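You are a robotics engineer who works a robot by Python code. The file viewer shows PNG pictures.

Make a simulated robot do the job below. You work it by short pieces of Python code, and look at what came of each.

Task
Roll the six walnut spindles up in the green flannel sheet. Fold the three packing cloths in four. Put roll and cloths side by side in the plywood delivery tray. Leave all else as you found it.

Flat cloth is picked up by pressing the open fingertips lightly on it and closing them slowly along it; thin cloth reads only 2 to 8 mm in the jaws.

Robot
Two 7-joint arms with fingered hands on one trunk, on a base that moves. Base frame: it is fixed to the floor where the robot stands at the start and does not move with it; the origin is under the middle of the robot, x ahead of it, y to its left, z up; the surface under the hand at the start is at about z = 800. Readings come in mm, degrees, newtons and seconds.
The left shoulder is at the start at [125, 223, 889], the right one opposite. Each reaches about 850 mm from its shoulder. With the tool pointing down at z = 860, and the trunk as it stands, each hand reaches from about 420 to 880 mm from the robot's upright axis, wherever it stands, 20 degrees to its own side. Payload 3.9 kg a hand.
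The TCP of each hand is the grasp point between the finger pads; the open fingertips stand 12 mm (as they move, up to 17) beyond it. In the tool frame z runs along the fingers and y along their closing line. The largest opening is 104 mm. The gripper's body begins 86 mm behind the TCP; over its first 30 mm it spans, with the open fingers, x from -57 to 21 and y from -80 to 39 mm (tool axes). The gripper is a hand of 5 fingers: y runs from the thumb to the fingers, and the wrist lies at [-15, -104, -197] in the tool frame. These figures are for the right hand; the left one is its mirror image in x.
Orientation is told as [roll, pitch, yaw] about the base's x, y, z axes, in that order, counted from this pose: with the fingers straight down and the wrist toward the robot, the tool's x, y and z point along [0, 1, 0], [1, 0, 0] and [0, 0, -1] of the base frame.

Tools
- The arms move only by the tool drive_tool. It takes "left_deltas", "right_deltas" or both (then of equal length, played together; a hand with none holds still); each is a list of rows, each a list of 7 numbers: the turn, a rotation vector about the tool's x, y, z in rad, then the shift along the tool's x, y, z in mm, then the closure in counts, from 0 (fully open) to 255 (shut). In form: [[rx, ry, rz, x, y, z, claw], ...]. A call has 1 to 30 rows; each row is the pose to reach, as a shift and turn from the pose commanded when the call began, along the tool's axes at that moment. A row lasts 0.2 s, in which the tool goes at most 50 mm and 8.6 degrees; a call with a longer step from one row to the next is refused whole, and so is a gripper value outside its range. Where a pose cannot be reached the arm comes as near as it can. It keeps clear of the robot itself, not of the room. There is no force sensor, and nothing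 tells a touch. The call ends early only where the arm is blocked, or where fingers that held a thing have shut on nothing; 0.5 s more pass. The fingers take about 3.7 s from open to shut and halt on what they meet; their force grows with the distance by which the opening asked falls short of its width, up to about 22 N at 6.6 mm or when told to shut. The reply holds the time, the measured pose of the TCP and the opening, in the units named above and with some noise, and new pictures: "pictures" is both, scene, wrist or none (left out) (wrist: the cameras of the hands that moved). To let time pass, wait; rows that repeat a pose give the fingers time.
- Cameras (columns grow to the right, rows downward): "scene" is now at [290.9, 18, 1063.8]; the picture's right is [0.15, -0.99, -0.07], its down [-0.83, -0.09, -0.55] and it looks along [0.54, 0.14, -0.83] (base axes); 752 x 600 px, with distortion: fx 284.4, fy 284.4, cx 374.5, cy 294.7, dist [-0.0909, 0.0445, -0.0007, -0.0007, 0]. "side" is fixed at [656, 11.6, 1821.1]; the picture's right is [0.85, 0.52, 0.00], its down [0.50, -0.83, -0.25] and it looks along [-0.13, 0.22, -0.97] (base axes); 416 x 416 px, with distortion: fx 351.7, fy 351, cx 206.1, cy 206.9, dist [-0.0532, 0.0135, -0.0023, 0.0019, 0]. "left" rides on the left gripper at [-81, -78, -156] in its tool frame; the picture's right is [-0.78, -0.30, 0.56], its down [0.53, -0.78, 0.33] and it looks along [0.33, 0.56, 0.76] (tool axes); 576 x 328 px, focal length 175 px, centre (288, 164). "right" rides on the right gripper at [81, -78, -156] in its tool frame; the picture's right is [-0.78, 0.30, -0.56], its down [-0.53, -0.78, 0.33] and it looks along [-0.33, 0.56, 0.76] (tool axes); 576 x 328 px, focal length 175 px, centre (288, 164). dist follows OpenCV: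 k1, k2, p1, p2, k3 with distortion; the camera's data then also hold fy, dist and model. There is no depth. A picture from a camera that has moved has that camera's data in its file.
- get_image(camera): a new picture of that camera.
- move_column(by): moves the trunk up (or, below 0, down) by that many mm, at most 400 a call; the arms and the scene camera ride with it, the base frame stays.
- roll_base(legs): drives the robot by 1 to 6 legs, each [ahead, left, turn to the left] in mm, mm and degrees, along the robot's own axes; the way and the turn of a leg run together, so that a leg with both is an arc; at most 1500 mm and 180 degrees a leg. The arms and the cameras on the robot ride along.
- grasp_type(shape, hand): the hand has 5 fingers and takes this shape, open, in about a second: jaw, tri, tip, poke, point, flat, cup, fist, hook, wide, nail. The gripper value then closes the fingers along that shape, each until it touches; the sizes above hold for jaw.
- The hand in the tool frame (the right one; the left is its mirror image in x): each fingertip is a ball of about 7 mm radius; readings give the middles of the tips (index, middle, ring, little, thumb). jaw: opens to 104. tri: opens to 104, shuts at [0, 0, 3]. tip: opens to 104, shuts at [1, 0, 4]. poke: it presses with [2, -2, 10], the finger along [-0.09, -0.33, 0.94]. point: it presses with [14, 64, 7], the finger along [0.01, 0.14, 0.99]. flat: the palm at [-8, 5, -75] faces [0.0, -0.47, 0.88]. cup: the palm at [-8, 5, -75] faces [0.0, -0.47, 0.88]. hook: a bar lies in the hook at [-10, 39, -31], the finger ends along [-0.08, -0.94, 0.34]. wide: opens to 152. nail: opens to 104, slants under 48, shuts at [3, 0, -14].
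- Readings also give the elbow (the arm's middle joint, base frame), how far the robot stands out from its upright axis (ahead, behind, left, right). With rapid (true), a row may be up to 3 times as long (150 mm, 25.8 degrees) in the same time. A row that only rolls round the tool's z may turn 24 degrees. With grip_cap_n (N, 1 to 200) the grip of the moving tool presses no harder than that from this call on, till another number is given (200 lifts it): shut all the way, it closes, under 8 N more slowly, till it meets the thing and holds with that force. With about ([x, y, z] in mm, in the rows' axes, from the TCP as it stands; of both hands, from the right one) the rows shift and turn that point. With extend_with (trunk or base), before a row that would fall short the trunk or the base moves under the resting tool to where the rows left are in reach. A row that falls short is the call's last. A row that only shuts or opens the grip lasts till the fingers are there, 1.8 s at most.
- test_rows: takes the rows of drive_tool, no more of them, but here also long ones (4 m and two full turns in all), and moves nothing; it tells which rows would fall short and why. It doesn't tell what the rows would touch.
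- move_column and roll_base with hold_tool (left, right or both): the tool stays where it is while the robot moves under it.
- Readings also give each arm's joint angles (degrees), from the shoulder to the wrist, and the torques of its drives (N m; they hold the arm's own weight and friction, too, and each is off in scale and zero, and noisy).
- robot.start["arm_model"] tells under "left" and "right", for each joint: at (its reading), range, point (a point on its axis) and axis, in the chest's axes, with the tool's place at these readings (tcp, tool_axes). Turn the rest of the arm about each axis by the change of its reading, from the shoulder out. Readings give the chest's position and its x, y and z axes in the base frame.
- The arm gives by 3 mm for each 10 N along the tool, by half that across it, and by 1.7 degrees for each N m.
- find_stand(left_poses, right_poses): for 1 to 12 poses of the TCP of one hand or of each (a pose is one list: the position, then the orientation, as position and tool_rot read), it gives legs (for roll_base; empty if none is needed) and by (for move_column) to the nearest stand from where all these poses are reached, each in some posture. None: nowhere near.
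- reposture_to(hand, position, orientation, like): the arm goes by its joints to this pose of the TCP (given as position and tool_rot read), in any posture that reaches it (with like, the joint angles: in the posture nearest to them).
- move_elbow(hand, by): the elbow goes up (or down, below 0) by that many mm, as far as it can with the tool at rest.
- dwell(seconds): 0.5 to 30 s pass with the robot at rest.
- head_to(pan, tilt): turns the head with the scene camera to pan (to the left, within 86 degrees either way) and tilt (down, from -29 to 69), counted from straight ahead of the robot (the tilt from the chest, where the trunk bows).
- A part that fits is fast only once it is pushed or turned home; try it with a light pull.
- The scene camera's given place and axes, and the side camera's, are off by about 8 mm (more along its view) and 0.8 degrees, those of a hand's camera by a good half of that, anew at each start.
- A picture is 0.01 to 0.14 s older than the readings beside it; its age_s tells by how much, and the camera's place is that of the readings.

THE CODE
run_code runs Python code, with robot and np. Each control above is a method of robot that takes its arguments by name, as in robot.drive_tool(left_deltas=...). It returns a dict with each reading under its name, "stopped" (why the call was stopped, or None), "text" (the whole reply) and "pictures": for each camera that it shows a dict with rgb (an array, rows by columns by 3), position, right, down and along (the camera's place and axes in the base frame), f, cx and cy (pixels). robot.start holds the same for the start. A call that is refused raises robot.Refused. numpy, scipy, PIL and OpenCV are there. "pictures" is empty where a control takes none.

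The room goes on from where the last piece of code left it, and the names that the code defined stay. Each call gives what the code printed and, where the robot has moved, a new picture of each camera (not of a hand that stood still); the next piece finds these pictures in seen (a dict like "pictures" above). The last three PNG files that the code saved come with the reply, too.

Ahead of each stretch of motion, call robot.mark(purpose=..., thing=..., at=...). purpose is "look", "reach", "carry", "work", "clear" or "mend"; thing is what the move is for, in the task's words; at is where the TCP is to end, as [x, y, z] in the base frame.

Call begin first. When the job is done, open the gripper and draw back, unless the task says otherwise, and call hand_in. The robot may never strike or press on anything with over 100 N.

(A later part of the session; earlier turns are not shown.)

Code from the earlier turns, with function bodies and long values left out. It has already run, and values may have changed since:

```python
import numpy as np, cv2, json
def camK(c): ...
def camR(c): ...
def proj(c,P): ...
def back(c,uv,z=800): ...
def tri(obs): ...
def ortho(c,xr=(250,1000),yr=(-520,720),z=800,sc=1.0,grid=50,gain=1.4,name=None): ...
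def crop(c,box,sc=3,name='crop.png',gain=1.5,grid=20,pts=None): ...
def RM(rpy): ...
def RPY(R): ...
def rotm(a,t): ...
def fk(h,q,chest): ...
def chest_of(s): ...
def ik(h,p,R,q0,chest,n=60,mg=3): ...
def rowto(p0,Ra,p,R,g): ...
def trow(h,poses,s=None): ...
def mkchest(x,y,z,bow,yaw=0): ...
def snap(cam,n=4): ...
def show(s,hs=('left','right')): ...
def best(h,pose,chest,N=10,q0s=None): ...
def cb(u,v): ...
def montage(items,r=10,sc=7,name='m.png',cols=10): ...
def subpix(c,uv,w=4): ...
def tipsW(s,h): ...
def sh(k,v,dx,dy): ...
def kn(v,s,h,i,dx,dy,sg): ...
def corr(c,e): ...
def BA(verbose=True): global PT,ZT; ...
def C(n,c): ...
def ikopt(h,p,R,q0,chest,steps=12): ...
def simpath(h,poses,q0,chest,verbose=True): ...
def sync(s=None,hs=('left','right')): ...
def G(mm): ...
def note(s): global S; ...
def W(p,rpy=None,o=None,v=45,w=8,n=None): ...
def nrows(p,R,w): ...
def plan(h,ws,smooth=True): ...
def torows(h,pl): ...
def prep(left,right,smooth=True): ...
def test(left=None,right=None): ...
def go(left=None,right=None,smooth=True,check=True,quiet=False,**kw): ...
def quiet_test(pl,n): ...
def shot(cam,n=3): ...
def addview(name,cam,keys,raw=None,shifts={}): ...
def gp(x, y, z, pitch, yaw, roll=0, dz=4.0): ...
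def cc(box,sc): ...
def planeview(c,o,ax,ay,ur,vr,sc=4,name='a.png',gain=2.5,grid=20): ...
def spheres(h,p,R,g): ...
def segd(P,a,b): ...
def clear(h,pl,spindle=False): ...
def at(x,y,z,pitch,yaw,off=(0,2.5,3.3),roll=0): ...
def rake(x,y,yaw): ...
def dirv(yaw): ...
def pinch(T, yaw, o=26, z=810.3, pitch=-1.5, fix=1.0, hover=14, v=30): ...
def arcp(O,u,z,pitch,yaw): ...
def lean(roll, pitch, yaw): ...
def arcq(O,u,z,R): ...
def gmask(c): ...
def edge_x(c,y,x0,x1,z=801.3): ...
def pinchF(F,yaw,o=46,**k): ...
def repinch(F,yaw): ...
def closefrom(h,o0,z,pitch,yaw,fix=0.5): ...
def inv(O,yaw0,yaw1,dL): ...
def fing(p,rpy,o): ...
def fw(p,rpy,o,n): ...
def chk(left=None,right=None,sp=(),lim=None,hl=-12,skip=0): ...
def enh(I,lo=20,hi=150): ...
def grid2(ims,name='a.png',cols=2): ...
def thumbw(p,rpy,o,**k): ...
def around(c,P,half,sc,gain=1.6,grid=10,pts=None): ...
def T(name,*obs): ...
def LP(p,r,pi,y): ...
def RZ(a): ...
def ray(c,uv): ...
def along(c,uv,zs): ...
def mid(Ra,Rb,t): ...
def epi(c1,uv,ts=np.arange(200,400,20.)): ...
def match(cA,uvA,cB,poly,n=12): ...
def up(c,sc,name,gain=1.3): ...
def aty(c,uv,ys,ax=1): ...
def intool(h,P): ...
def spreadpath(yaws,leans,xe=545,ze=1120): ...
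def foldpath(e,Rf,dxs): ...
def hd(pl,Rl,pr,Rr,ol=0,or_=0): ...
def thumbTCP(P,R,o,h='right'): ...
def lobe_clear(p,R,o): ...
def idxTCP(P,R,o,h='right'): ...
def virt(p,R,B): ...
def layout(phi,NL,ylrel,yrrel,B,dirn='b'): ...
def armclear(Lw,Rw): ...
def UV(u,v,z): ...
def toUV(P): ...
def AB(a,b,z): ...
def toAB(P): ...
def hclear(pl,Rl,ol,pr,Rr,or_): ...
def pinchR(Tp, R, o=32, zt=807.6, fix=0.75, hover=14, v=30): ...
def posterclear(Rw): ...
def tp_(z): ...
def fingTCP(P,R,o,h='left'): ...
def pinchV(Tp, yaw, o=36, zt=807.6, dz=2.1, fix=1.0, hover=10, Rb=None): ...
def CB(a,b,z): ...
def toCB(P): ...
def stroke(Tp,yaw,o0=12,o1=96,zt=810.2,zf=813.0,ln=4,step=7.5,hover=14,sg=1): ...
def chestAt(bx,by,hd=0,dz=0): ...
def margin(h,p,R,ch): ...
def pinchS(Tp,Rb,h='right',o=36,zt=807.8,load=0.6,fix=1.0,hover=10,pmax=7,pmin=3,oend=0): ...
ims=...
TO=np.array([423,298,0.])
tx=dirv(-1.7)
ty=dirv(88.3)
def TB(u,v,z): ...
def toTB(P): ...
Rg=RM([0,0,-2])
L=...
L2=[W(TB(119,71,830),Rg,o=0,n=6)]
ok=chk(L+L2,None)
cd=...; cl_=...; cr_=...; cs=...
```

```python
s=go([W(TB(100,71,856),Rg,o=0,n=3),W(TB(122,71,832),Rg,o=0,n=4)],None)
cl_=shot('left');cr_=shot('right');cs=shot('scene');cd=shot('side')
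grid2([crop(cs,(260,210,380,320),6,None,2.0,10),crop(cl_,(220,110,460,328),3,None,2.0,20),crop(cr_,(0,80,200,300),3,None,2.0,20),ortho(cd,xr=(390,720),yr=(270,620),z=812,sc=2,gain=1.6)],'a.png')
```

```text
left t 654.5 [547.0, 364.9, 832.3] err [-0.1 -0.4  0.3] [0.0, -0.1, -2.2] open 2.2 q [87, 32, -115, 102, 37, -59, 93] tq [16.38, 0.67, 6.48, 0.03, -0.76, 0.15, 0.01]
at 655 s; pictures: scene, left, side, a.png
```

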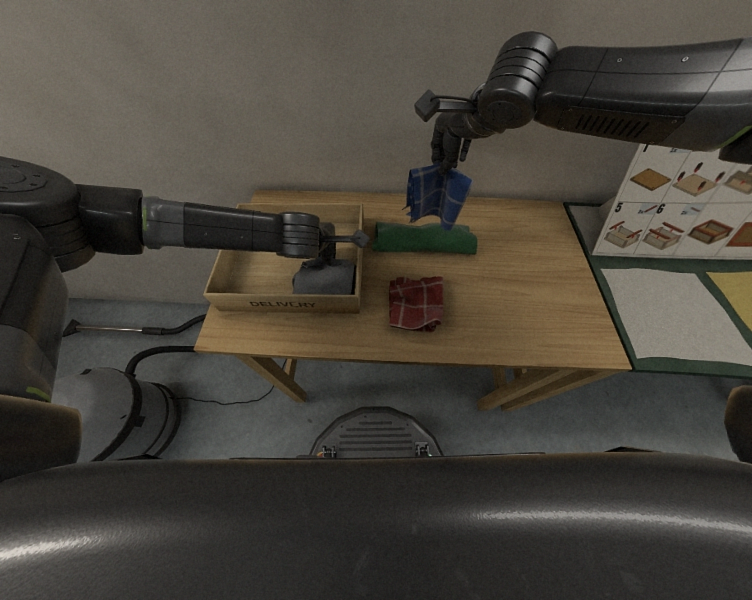

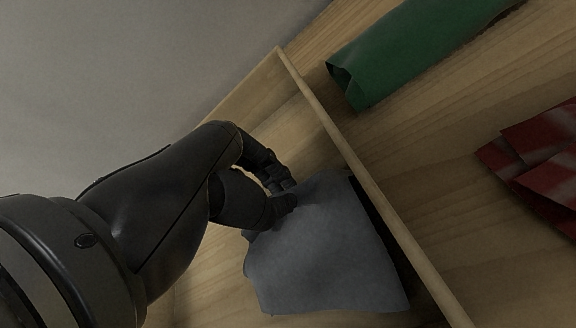

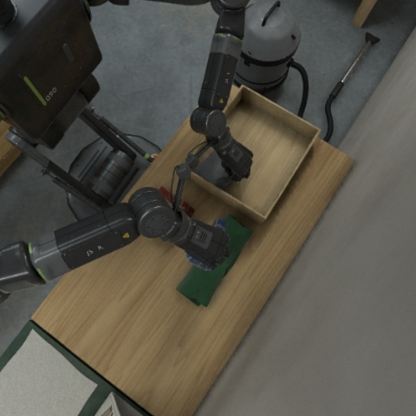

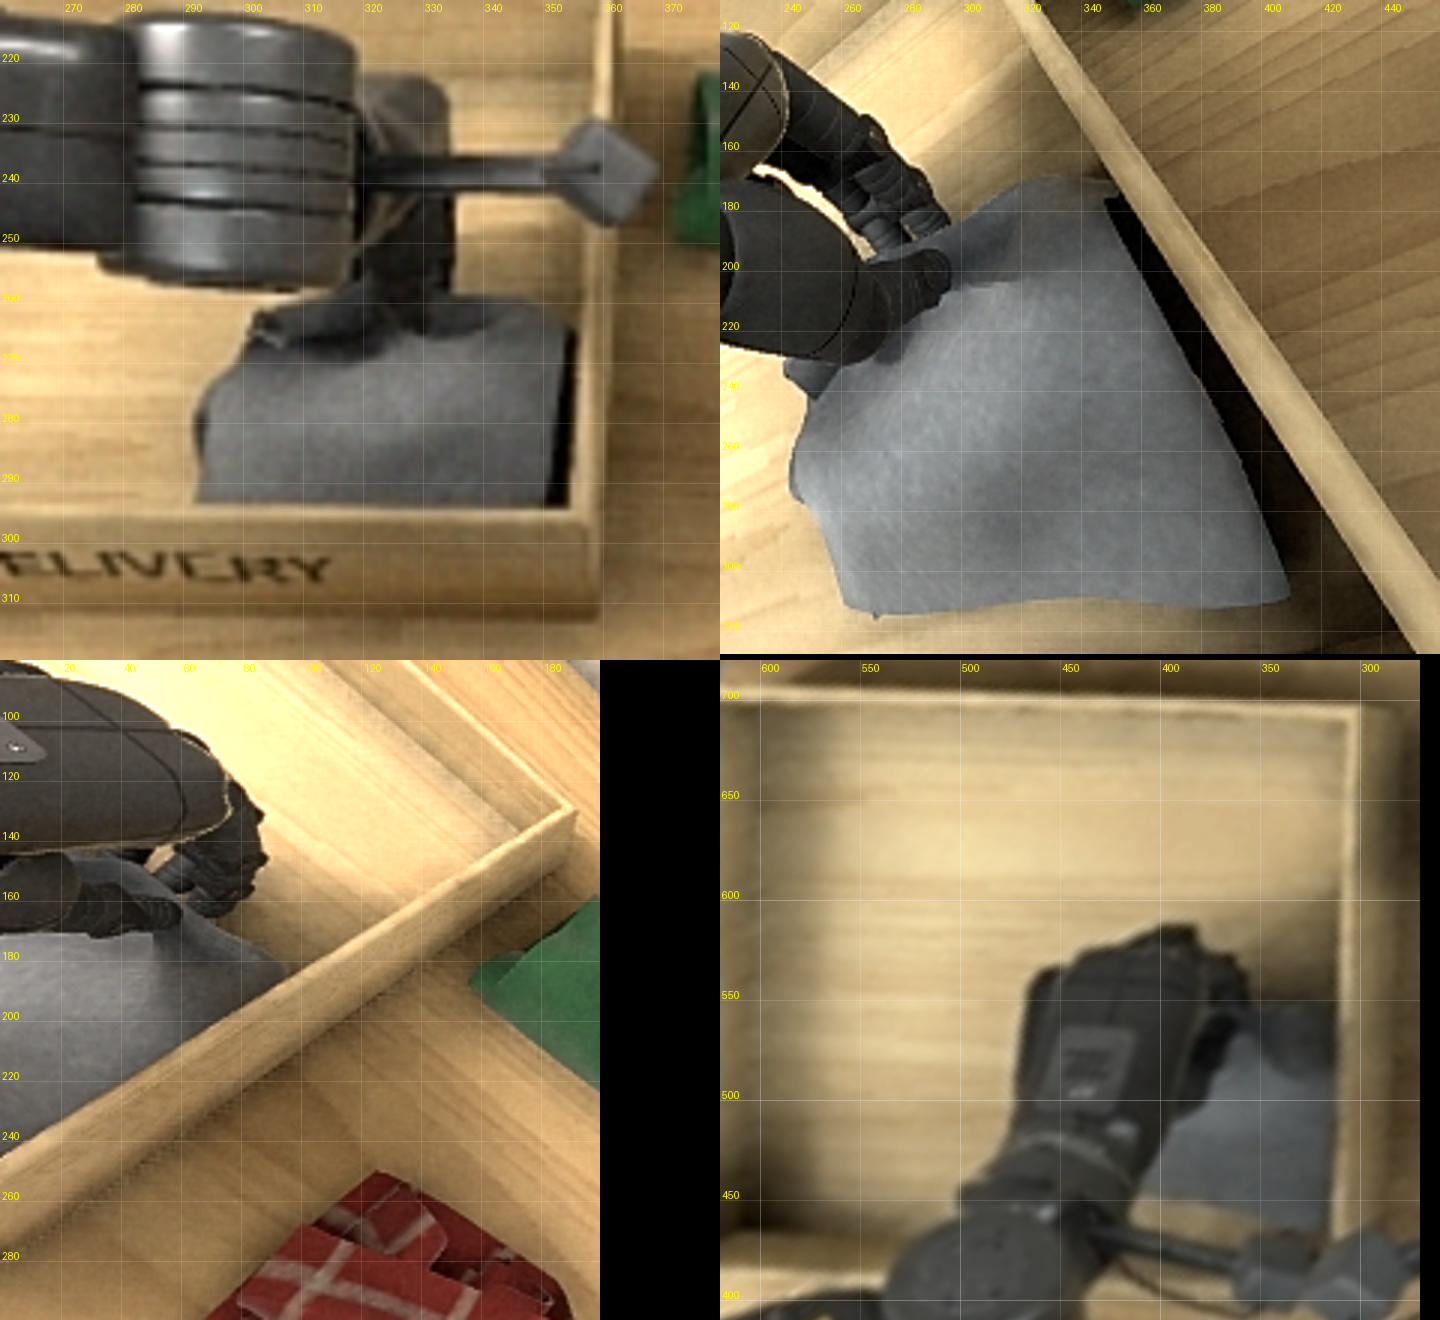

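```python
cl_=shot('left',10);cr_=shot('right',8);cs=shot('scene',8);cd=shot('side',8)
crop(cl_,(225,155,425,328),7,'a.png',2.6,20)
grid2([crop(cs,(285,250,360,300),10,None,2.4,10),crop(cd,(190,150,245,200),11,None,1.9,10)],'b.png')
for z_ in (810,820,830):print(z_,toTB(back(cl_,np.array([[260,311],[335,309],[409,309],[347,176],[243,270]]),z_))[:,:2].tolist())
```

```text
810 [[36.2, 153.3], [20.6, 73.7], [9.3, 21.4], [113.9, 11.0], [78.2, 168.3]]
820 [[36.7, 143.8], [22.0, 68.9], [11.4, 19.7], [109.8, 9.9], [76.2, 158.0]]
830 [[37.3, 134.4], [23.5, 64.2], [13.5, 18.1], [105.8, 8.9], [74.2, 147.6]]
at 655 s; pictures: a.png, b.png
```

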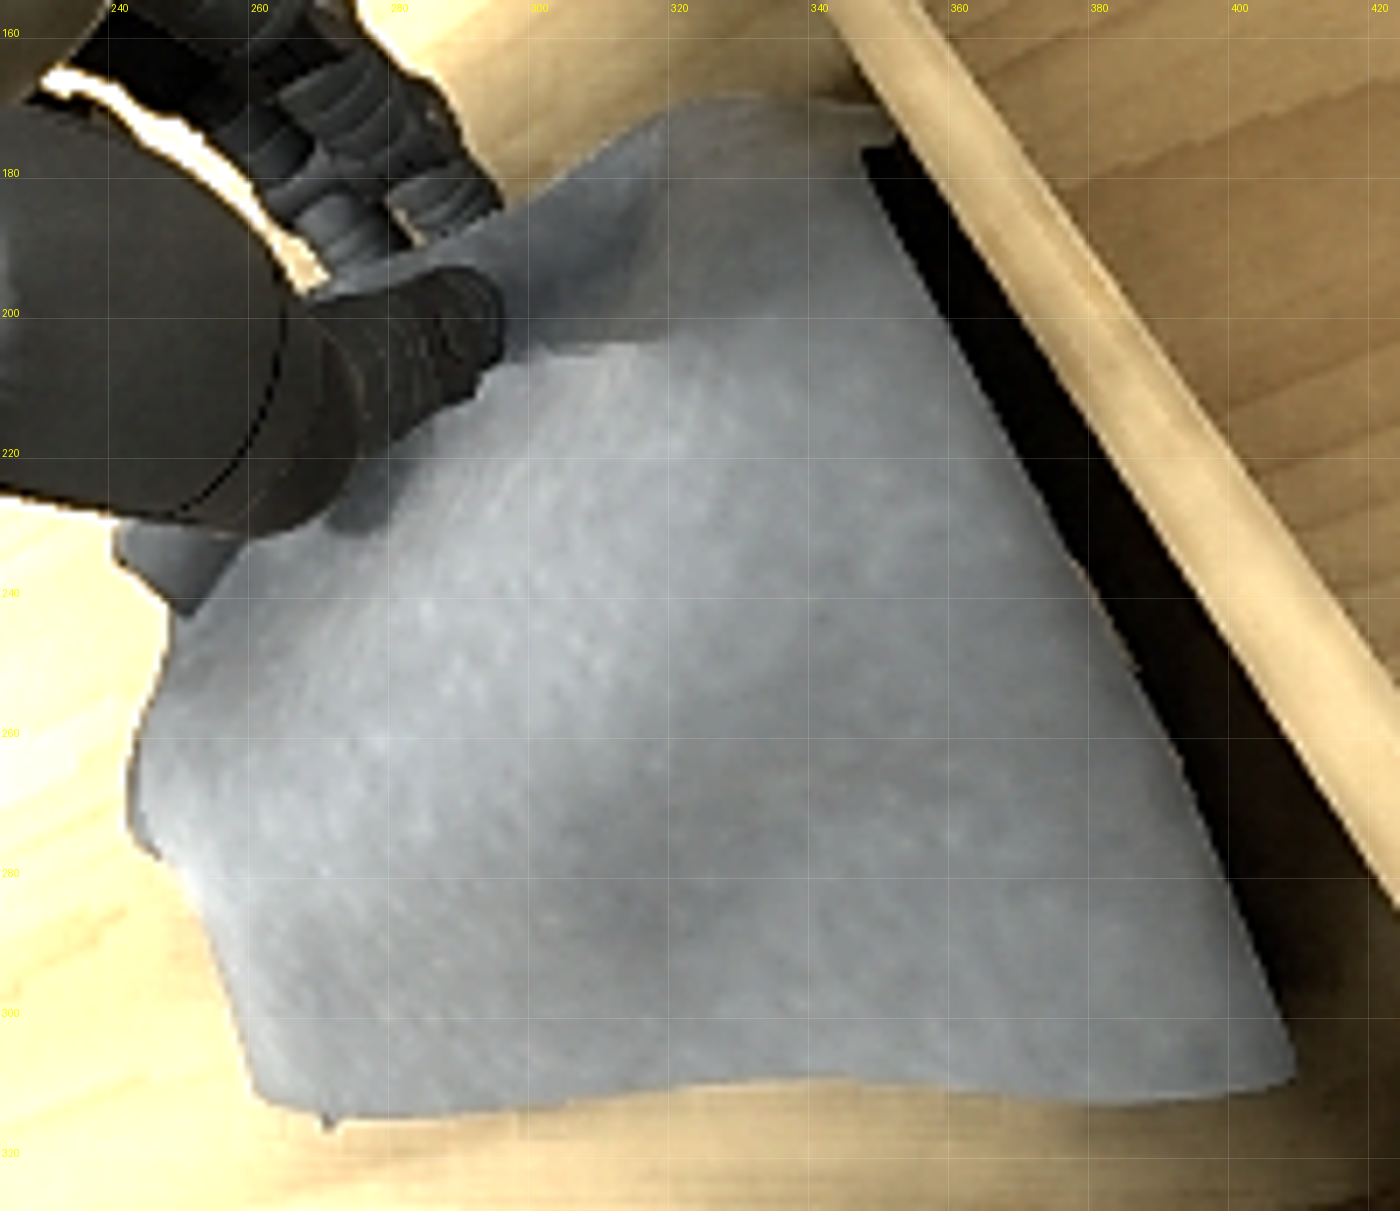

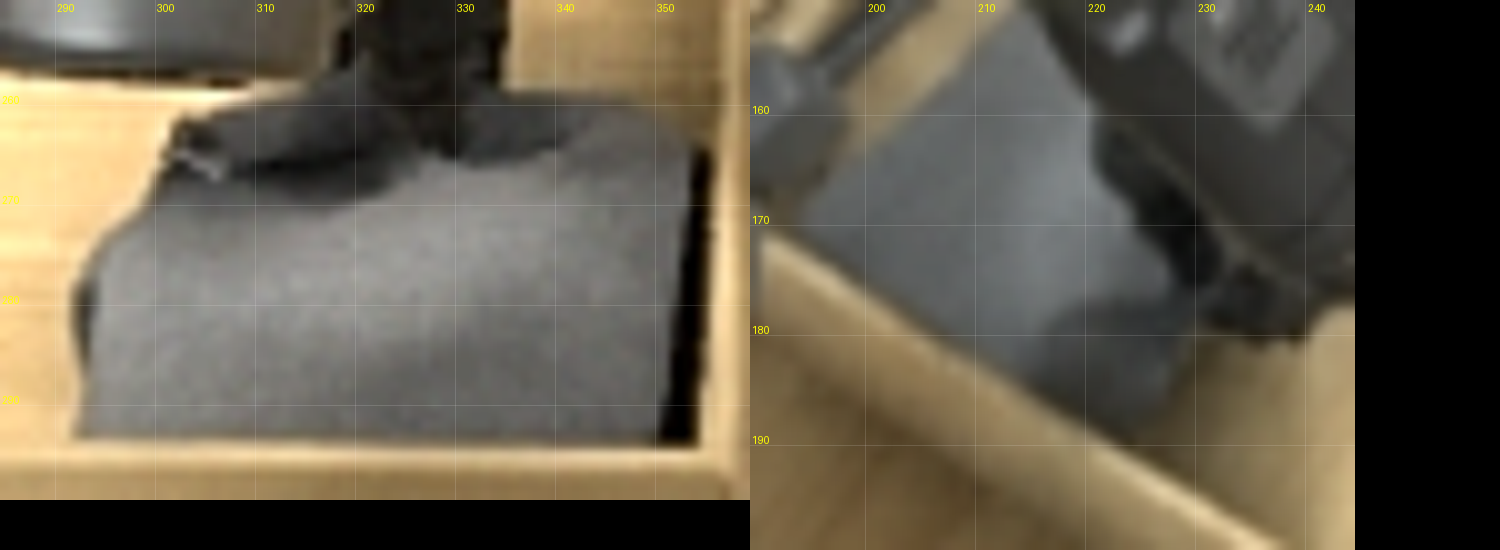

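```python
TRAY=np.array([TB(-6.5,-6.5,0)[:2],TB(271.5,-6.5,0)[:2],TB(271.5,321,0)[:2],TB(-6.5,321,0)[:2]])
Rg2=RM([0,-24,-2])
L=[W(TB(118,73,885),Rg,o=0,n=4),W(TB(118,74,936),Rg,o=0,n=4),W(TB(150,73,926),Rg,o=0,n=3),W(TB(185,71,897),RM([0,-8,-2]),o=0,n=3)]
L2=[W(TB(218,70,866),RM([0,-17,-2]),o=0,n=3),W(TB(241,70,834),Rg2,o=0,n=4)]
ok=chk(L+L2,None)
robot.mark(purpose='mend',thing='grey packing cloth: draw out the tucked edge and lay it in the tray',at=TB(241,70,834).tolist())
if ok:
    s=go(L,None)
    cl_=shot('left');cr_=shot('right');cs=shot('scene');cd=shot('side')
    grid2([crop(cs,(260,200,380,310),6,None,2.0,10),crop(cl_,(220,110,460,328),3,None,2.0,20),crop(cr_,(0,60,200,280),3,None,2.0,20),ortho(cd,xr=(390,720),yr=(270,620),z=812,sc=2,gain=1.6)],'a.png')
```

```text
left {'tray': (-0.9, 21), 'wall': (143.2, 21), 'table': (20.5, 21)}
hands 74 
21 rows: every row is in reach
CLEARANCE FAILS
at 655 s; pictures: scene, side
```

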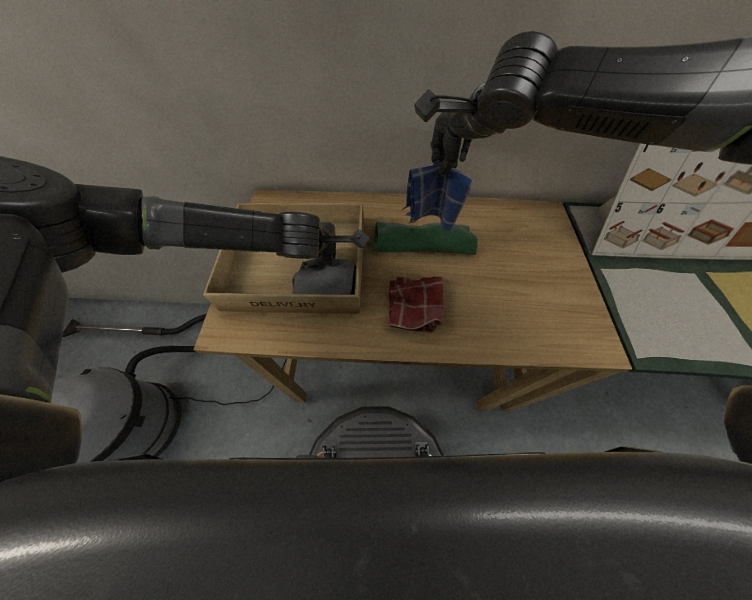

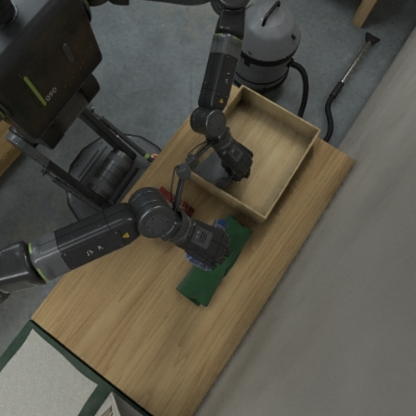

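```python
Rg2=RM([0,-30,-2])
L=[W(TB(118,73,885),Rg,o=0,n=4),W(TB(118,74,936),Rg,o=0,n=4),W(TB(150,73,926),RM([0,-3,-2]),o=0,n=3),W(TB(185,71,897),RM([0,-10,-2]),o=0,n=3)]
L2=[W(TB(216,70,866),RM([0,-21,-2]),o=0,n=3),W(TB(238,70,834),Rg2,o=0,n=4)]
ok=chk(L+L2,None)
if ok:
    s=go(L,None)
    cl_=shot('left');cr_=shot('right');cs=shot('scene');cd=shot('side')
    grid2([crop(cs,(260,200,380,310),6,None,2.0,10),crop(cl_,(220,110,460,328),3,None,2.0,20),crop(cr_,(0,60,200,280),3,None,2.0,20),ortho(cd,xr=(390,720),yr=(270,620),z=812,sc=2,gain=1.6)],'a.png')
```

```text
left {'tray': (6.6, 21), 'wall': (150.7, 21), 'table': (20.0, 21)}
hands 76 
21 rows: every row is in reach
left t 657.9 [610.1, 362.7, 897.0] err [ 0.1 -0.8  0. ] [0.1, -9.8, -2.3] open 2.2 q [92, 32, -113, 99, 35, -58, 92] tq [17.9, 0.43, 6.93, -0.56, -0.78, 0.03, 0.1]
at 658 s; pictures: scene, left, side, a.png
```

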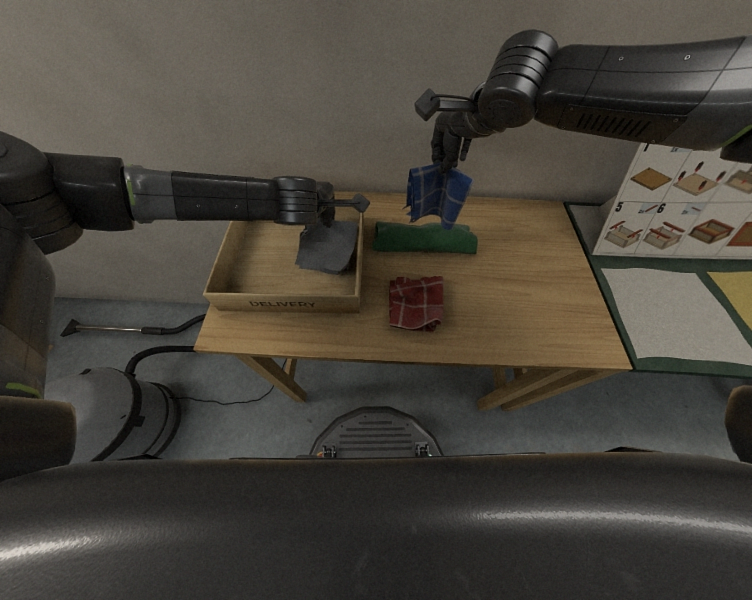

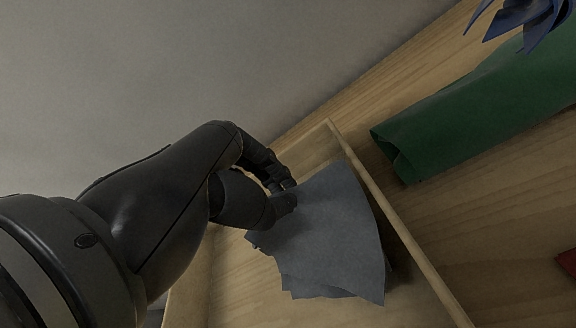

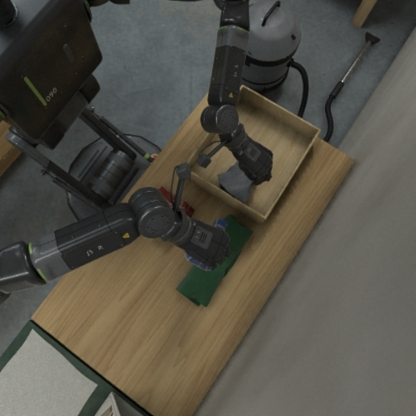

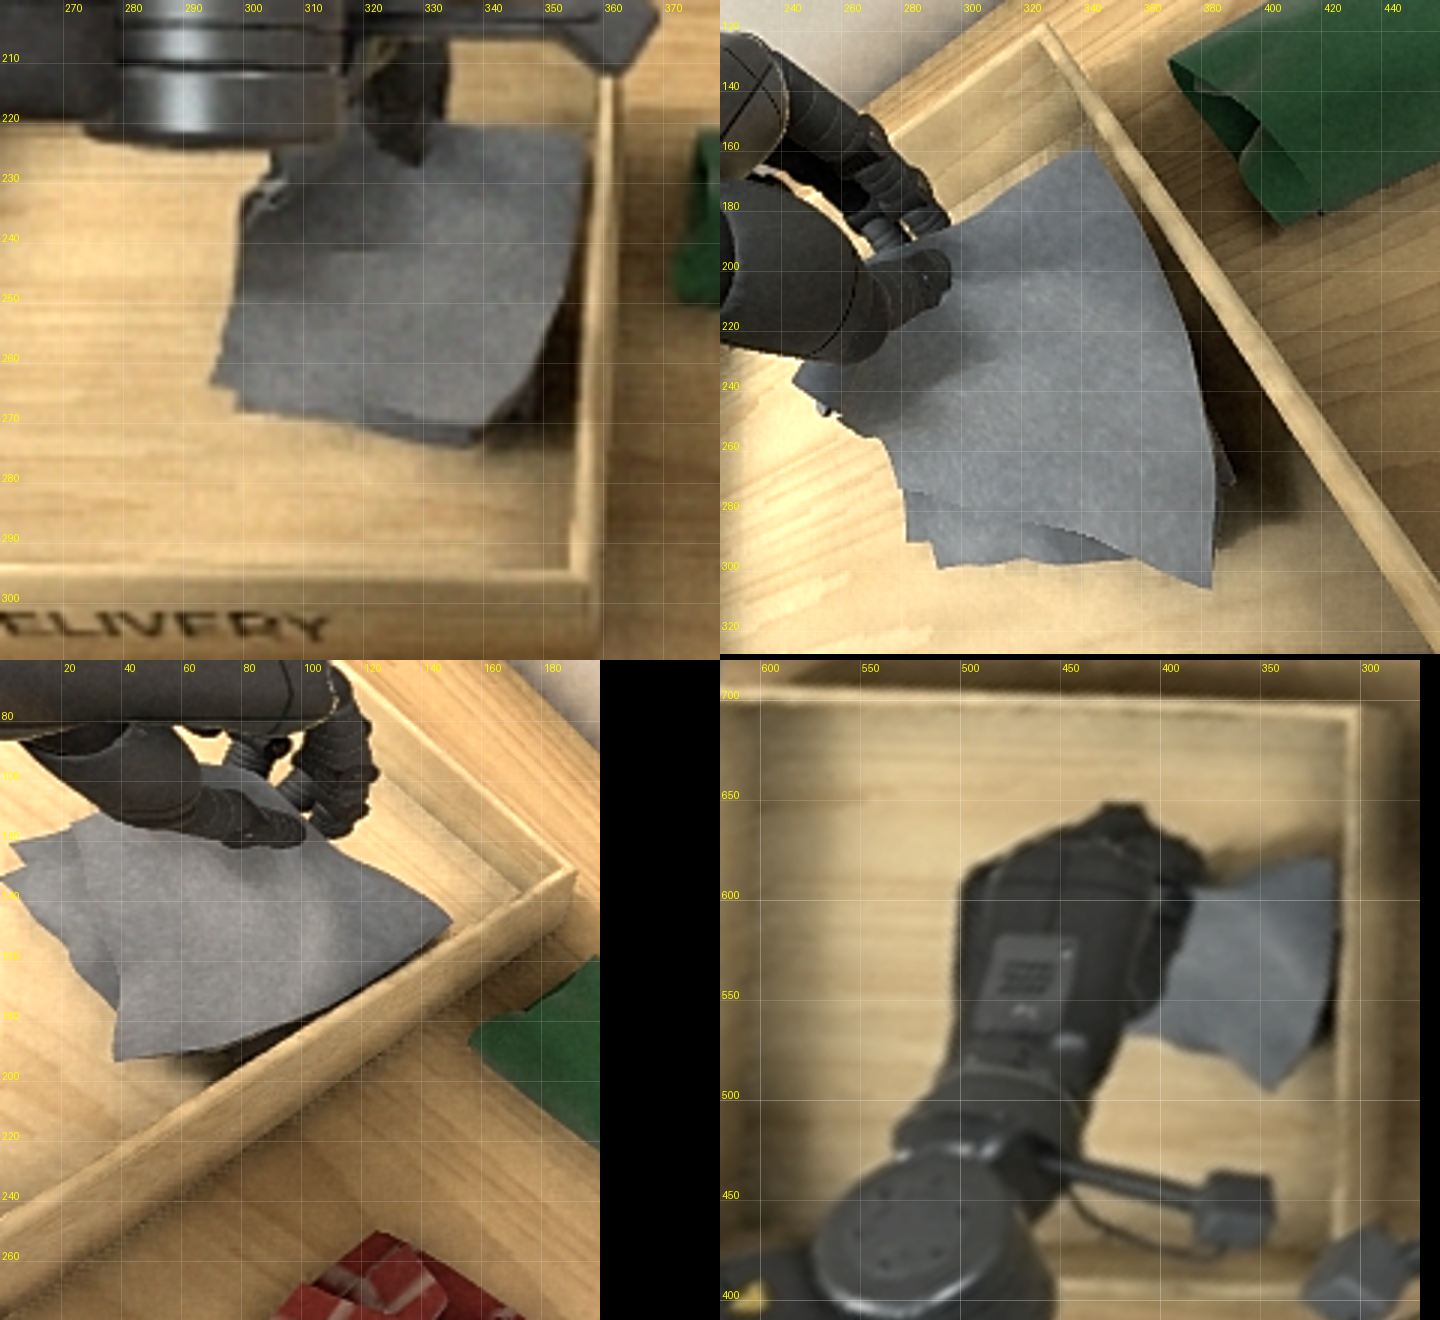

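```python
L2=[W(TB(218,69,870),RM([0,-21,-2]),o=0,n=3),W(TB(239,68,834),Rg2,o=0,n=4)]
s=go(L2,None)
cl_=shot('left');cr_=shot('right');cs=shot('scene');cd=shot('side')
grid2([crop(cs,(260,200,380,310),6,None,2.0,10),crop(cl_,(200,110,440,328),3,None,2.2,20),crop(cr_,(0,60,200,280),3,None,2.0,20),ortho(cd,xr=(390,720),yr=(270,620),z=812,sc=2,gain=1.6)],'a.png')
```

```text
left t 659.9 [664.4, 358.6, 834.4] err [ 0.5 -0.3  0.4] [-0.1, -30.1, -2.1] open 2.2 q [76, 27, -112, 86, -4, -57, 112] tq [17.32, 0.43, 6.64, 0.18, -1.01, -0.35, 0.11]
at 660 s; pictures: scene, left, side, a.png
```

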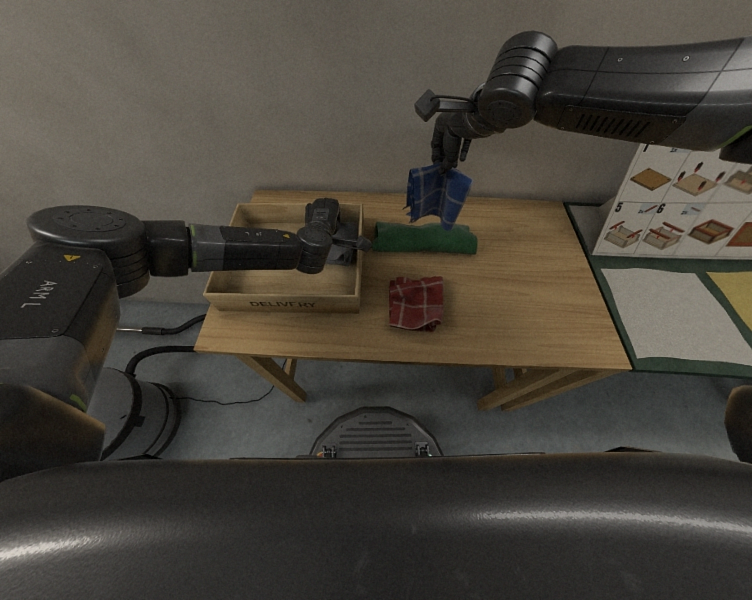

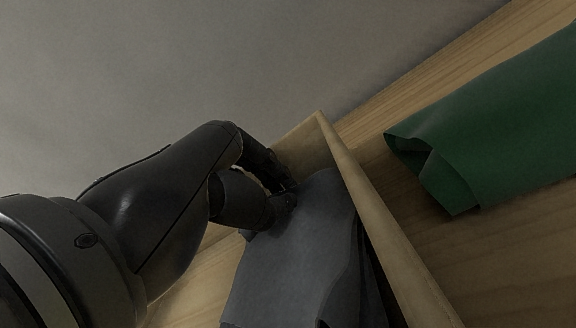

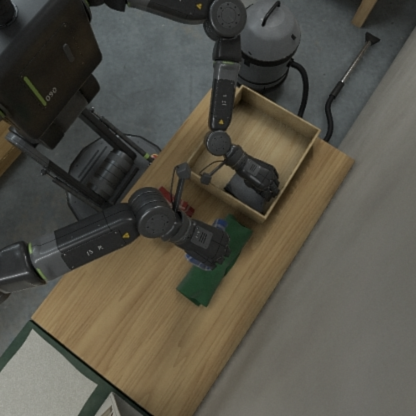

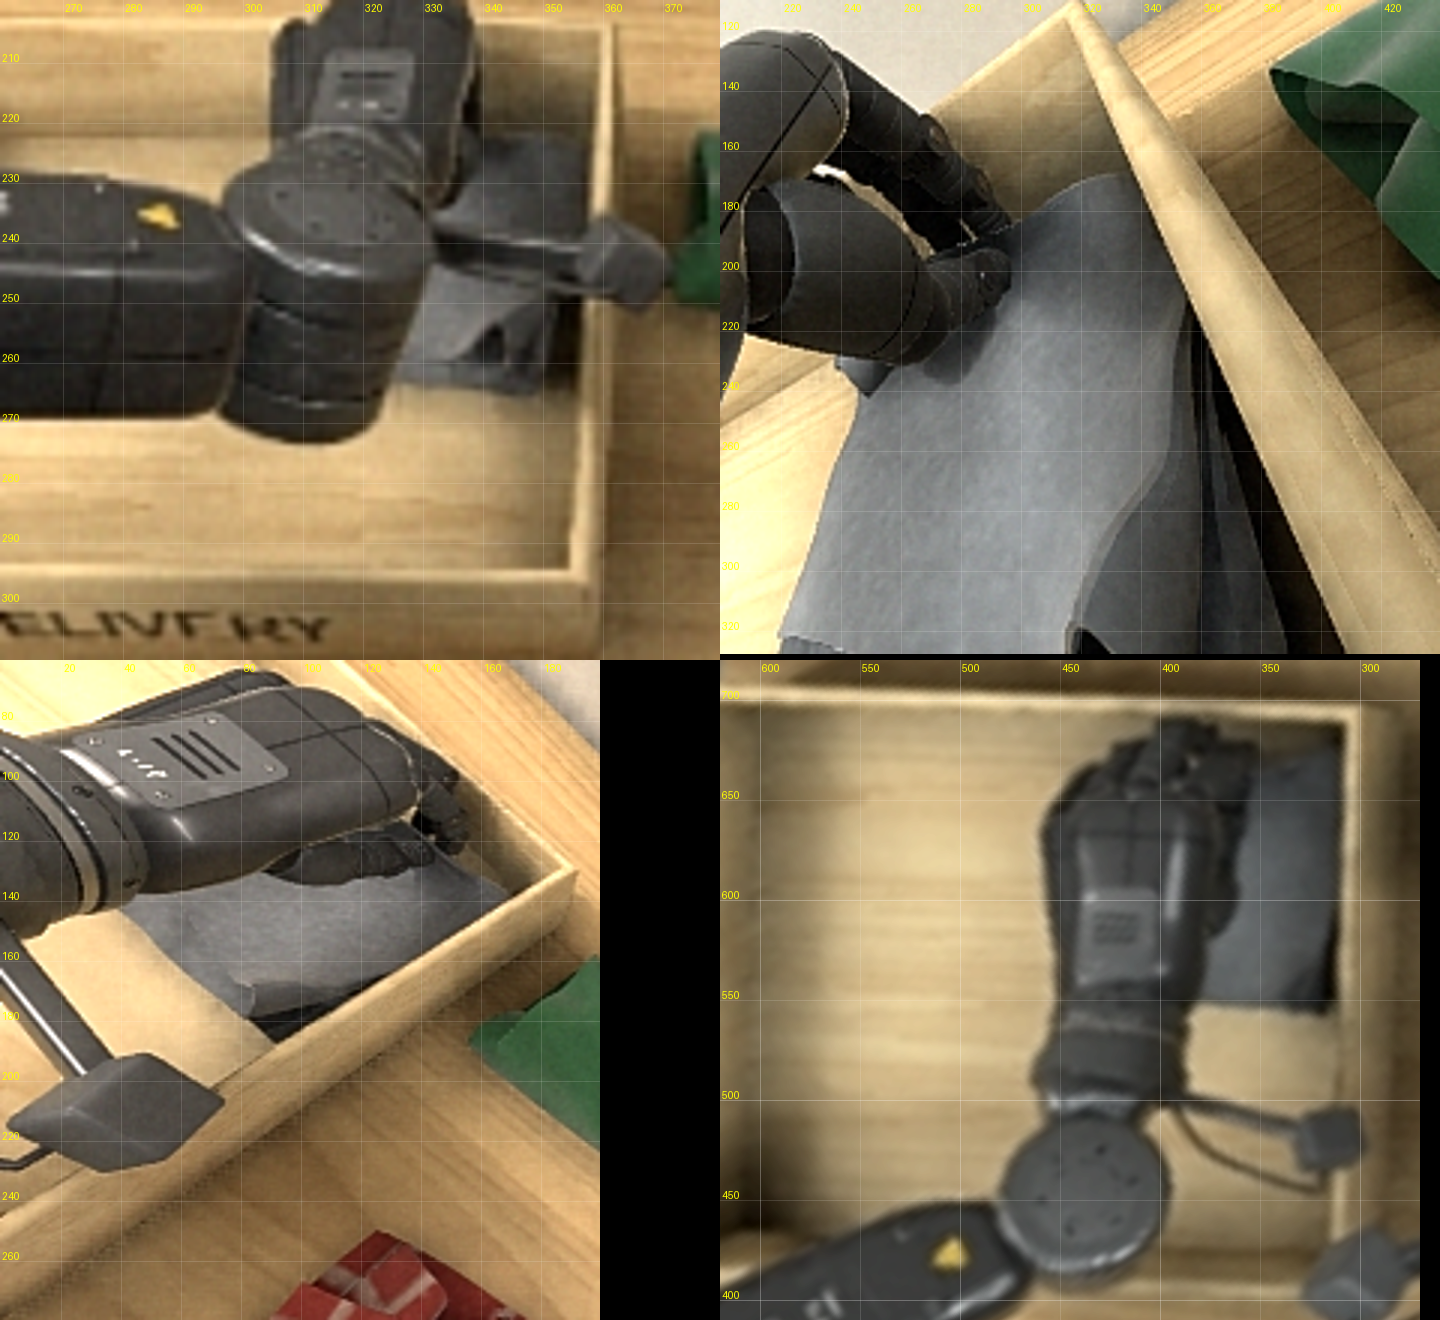

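```python
Rg3=RM([0,-20,-2])
L=[W(TB(233,68,838),Rg2,o=14,n=3),W(TB(226,69,850),RM([0,-26,-2]),o=24,n=2),W(TB(200,75,900),RM([0,-10,-6]),o=30,n=4)]
ok=chk(L,None)
robot.mark(purpose='clear',thing='grey packing cloth',at=L[-1]['p'].tolist())
if ok:
    s=go(L,None)
    cl_=shot('left');cr_=shot('right');cs=shot('scene');cd=shot('side')
    grid2([crop(cs,(260,200,380,310),6,None,2.0,10),crop(cl_,(220,110,420,328),3.3,None,2.2,20),crop(cr_,(0,60,200,280),3,None,2.0,20),ortho(cd,xr=(390,720),yr=(270,620),z=812,sc=2,gain=1.6)],'a.png')
```

```text
left {'tray': (5.4, 1), 'wall': (149.3, 1), 'table': (19.5, 1)}
hands 115 
9 rows: every row is in reach
left t 662.3 [625.5, 366.1, 901.3] err [ 0.4 -0.9  1.3] [0.1, -10.1, -6.2] open 30.1 q [94, 32, -115, 96, 36, -51, 87] tq [18.01, -0.42, 6.52, -1.19, -0.69, 0.22, 0.02]
at 662 s; pictures: scene, left, side, a.png
```

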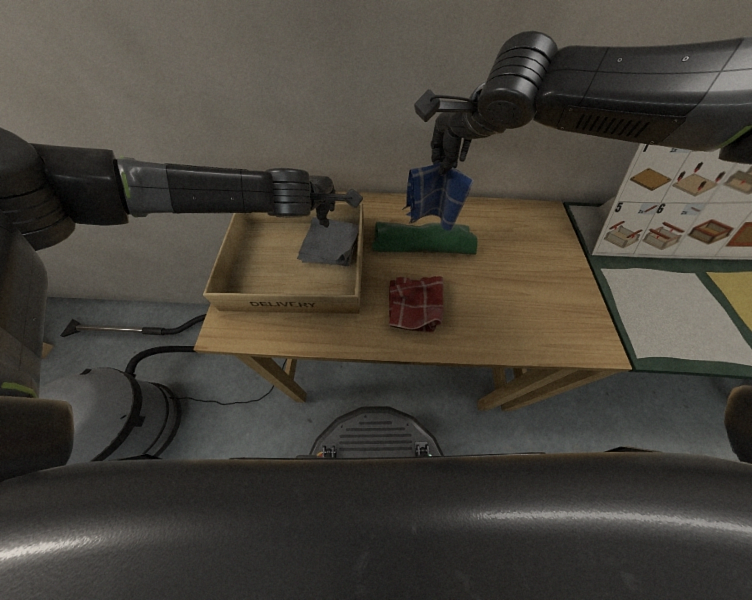

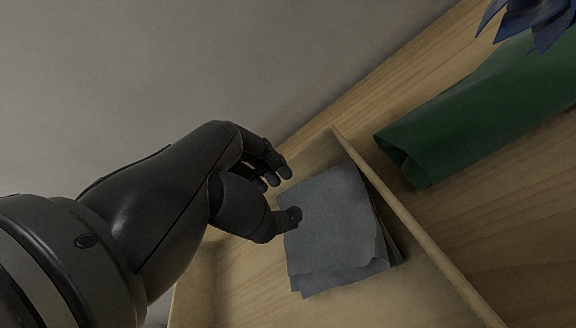

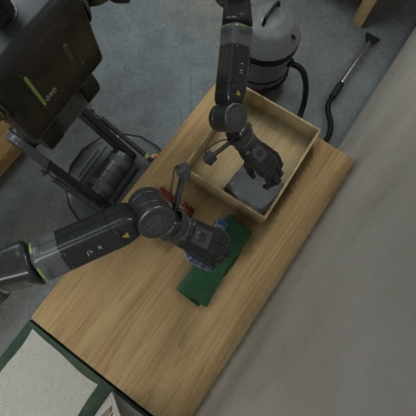

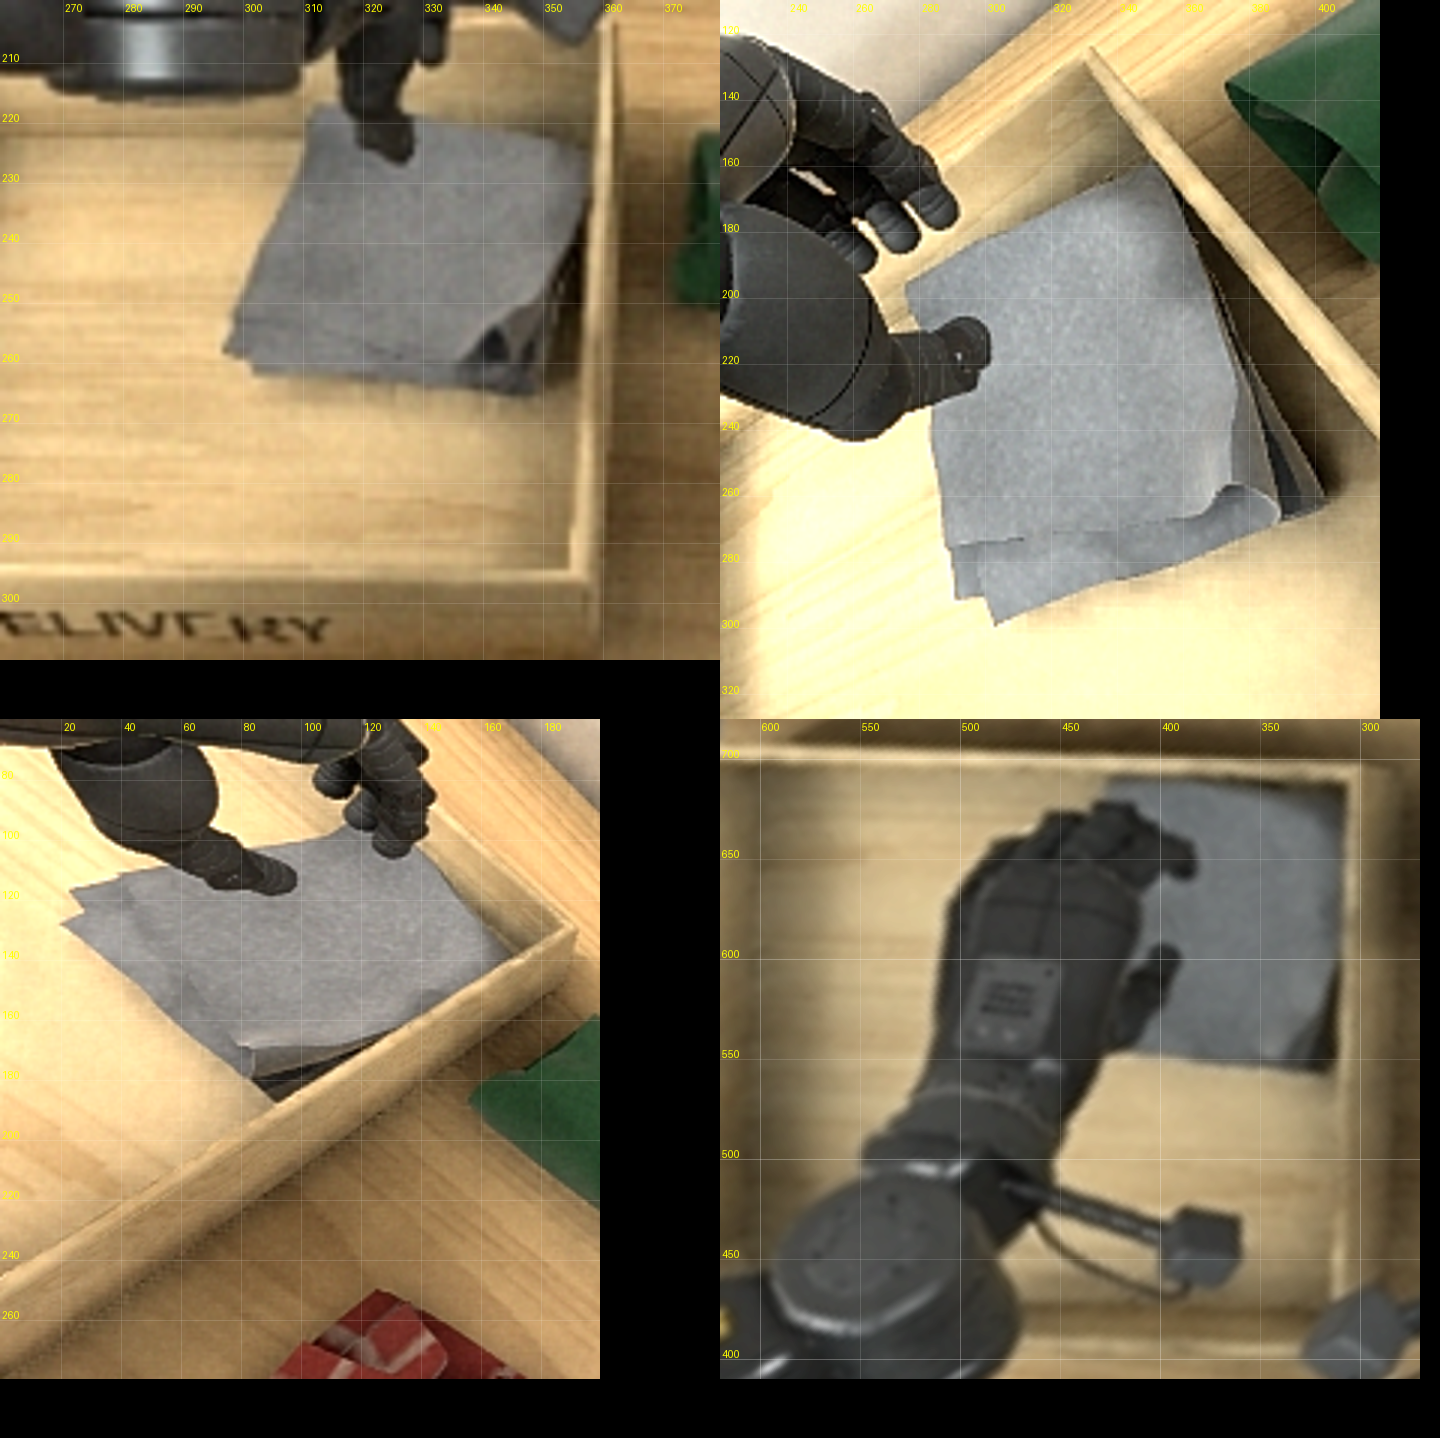

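```python
for nm,a_,b_ in [('near-left A',(303,299),(20,128)),('near-left B',(291,292),(23,116)),('top left',(288,275),(39,113)),('loop top',(376,256),(82,168.5)),('far-left',(276,197),(116,96))]:
    p=T(nm,(cl_,a_),(cr_,b_));print('   ',toTB(p))
print(toTB(back(cl_,np.array([[403,260],[303,299],[291,292]]),809)),toTB(back(cl_,np.array([[351,160],[276,197]]),825)))
for nm,a_,b_ in [('near-left A',(303,299),(301.5,261.5)),('near-right',(403,260),(347,265)),('top left',(288,275),(298.5,252.5)),('loop top',(376,256),(342,254)),('far-left',(276,197),(311.5,217.5))]:
    p=T(nm,(cl_,a_),(cs,b_));print('   ',toTB(p))
```

```text
near-left A [558.9 452.9 783.6] [0.8, 0.8]
    [[131.3 158.9 783.6]]
near-left B [575.1 475.5 773.6] [0.9, 0.9]
    [[146.8 181.9 773.6]]
top left [583.5 443.2 816.3] [1.8, 1.8]
    [[156.1 149.9 816.3]]
loop top [551.7 329.4 849.3] [0.6, 0.6]
    [[127.7  35.2 849.3]]
far-left [655.7 394.2 868.5] [3.1, 3.1]
    [[229.8 103.  868.5]]
[[121.8  21.1 809. ]
 [127.8 143.8 809. ]
 [139.7 158.5 809. ]] [[243.2   1.8 825. ]
 [267.9 134.  825. ]]
near-left A [554.2 434.5 814.9] [0.3, 0.3]
    [[127.1 140.4 814.9]]
near-right [545.1 318.5 810.1] [3.0, 3.0]
    [[121.5  24.1 810.1]]
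top left [584.5 446.6 813.7] [0.4, 0.4]
    [[157.  153.3 813.7]]
loop top [552.  330.4 845. ] [0.4, 0.4]
    [[128.   36.2 845. ]]
far-left [689.8 420.5 830.9] [0.1, 0.1]
    [[263.  130.3 830.9]]
at 662 s; pictures: none, as the robot has not moved
```

```python
Rg4=RM([0,-2,-2])
L=[W(TB(160,84,850),Rg4,o=22,n=4),W(TB(150,76,829),Rg4,o=22,n=3),W(TB(150,46,827),Rg4,o=22,n=4),W(TB(150,24,824),Rg4,o=22,n=4),W(TB(150,24,822),Rg4,o=22,n=2),W(TB(150,32,860),Rg4,o=22,n=3),W(TB(160,70,910),RM([0,-4,-6]),o=26,n=3)]
ok=chk(L,None)
robot.mark(purpose='work',thing='grey packing cloth: smooth the standing fold',at=TB(150,24,822).tolist())
if ok:
    s=go(L,None)
    cl_=shot('left');cr_=shot('right');cs=shot('scene');cd=shot('side')
    grid2([crop(cs,(260,200,380,310),6,None,2.0,10),crop(cl_,(220,110,420,328),3.3,None,2.2,20),crop(cr_,(0,60,200,280),3,None,2.0,20),ortho(cd,xr=(390,720),yr=(270,620),z=812,sc=2,gain=1.6)],'a.png')
```

```text
left {'tray': (7.3, 15), 'wall': (169.0, 1), 'table': (10.7, 17)}
hands 96 
23 rows: every row is in reach
left t 667.6 [585.3, 363.0, 909.9] err [ 0.3 -0.2 -0.1] [0.3, -4.0, -6.2] open 25.4 q [96, 33, -114, 102, 45, -56, 84] tq [16.79, -0.58, 7.03, -1.18, -0.71, 0.08, 0.09]
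at 668 s; pictures: scene, left, side, a.png
```

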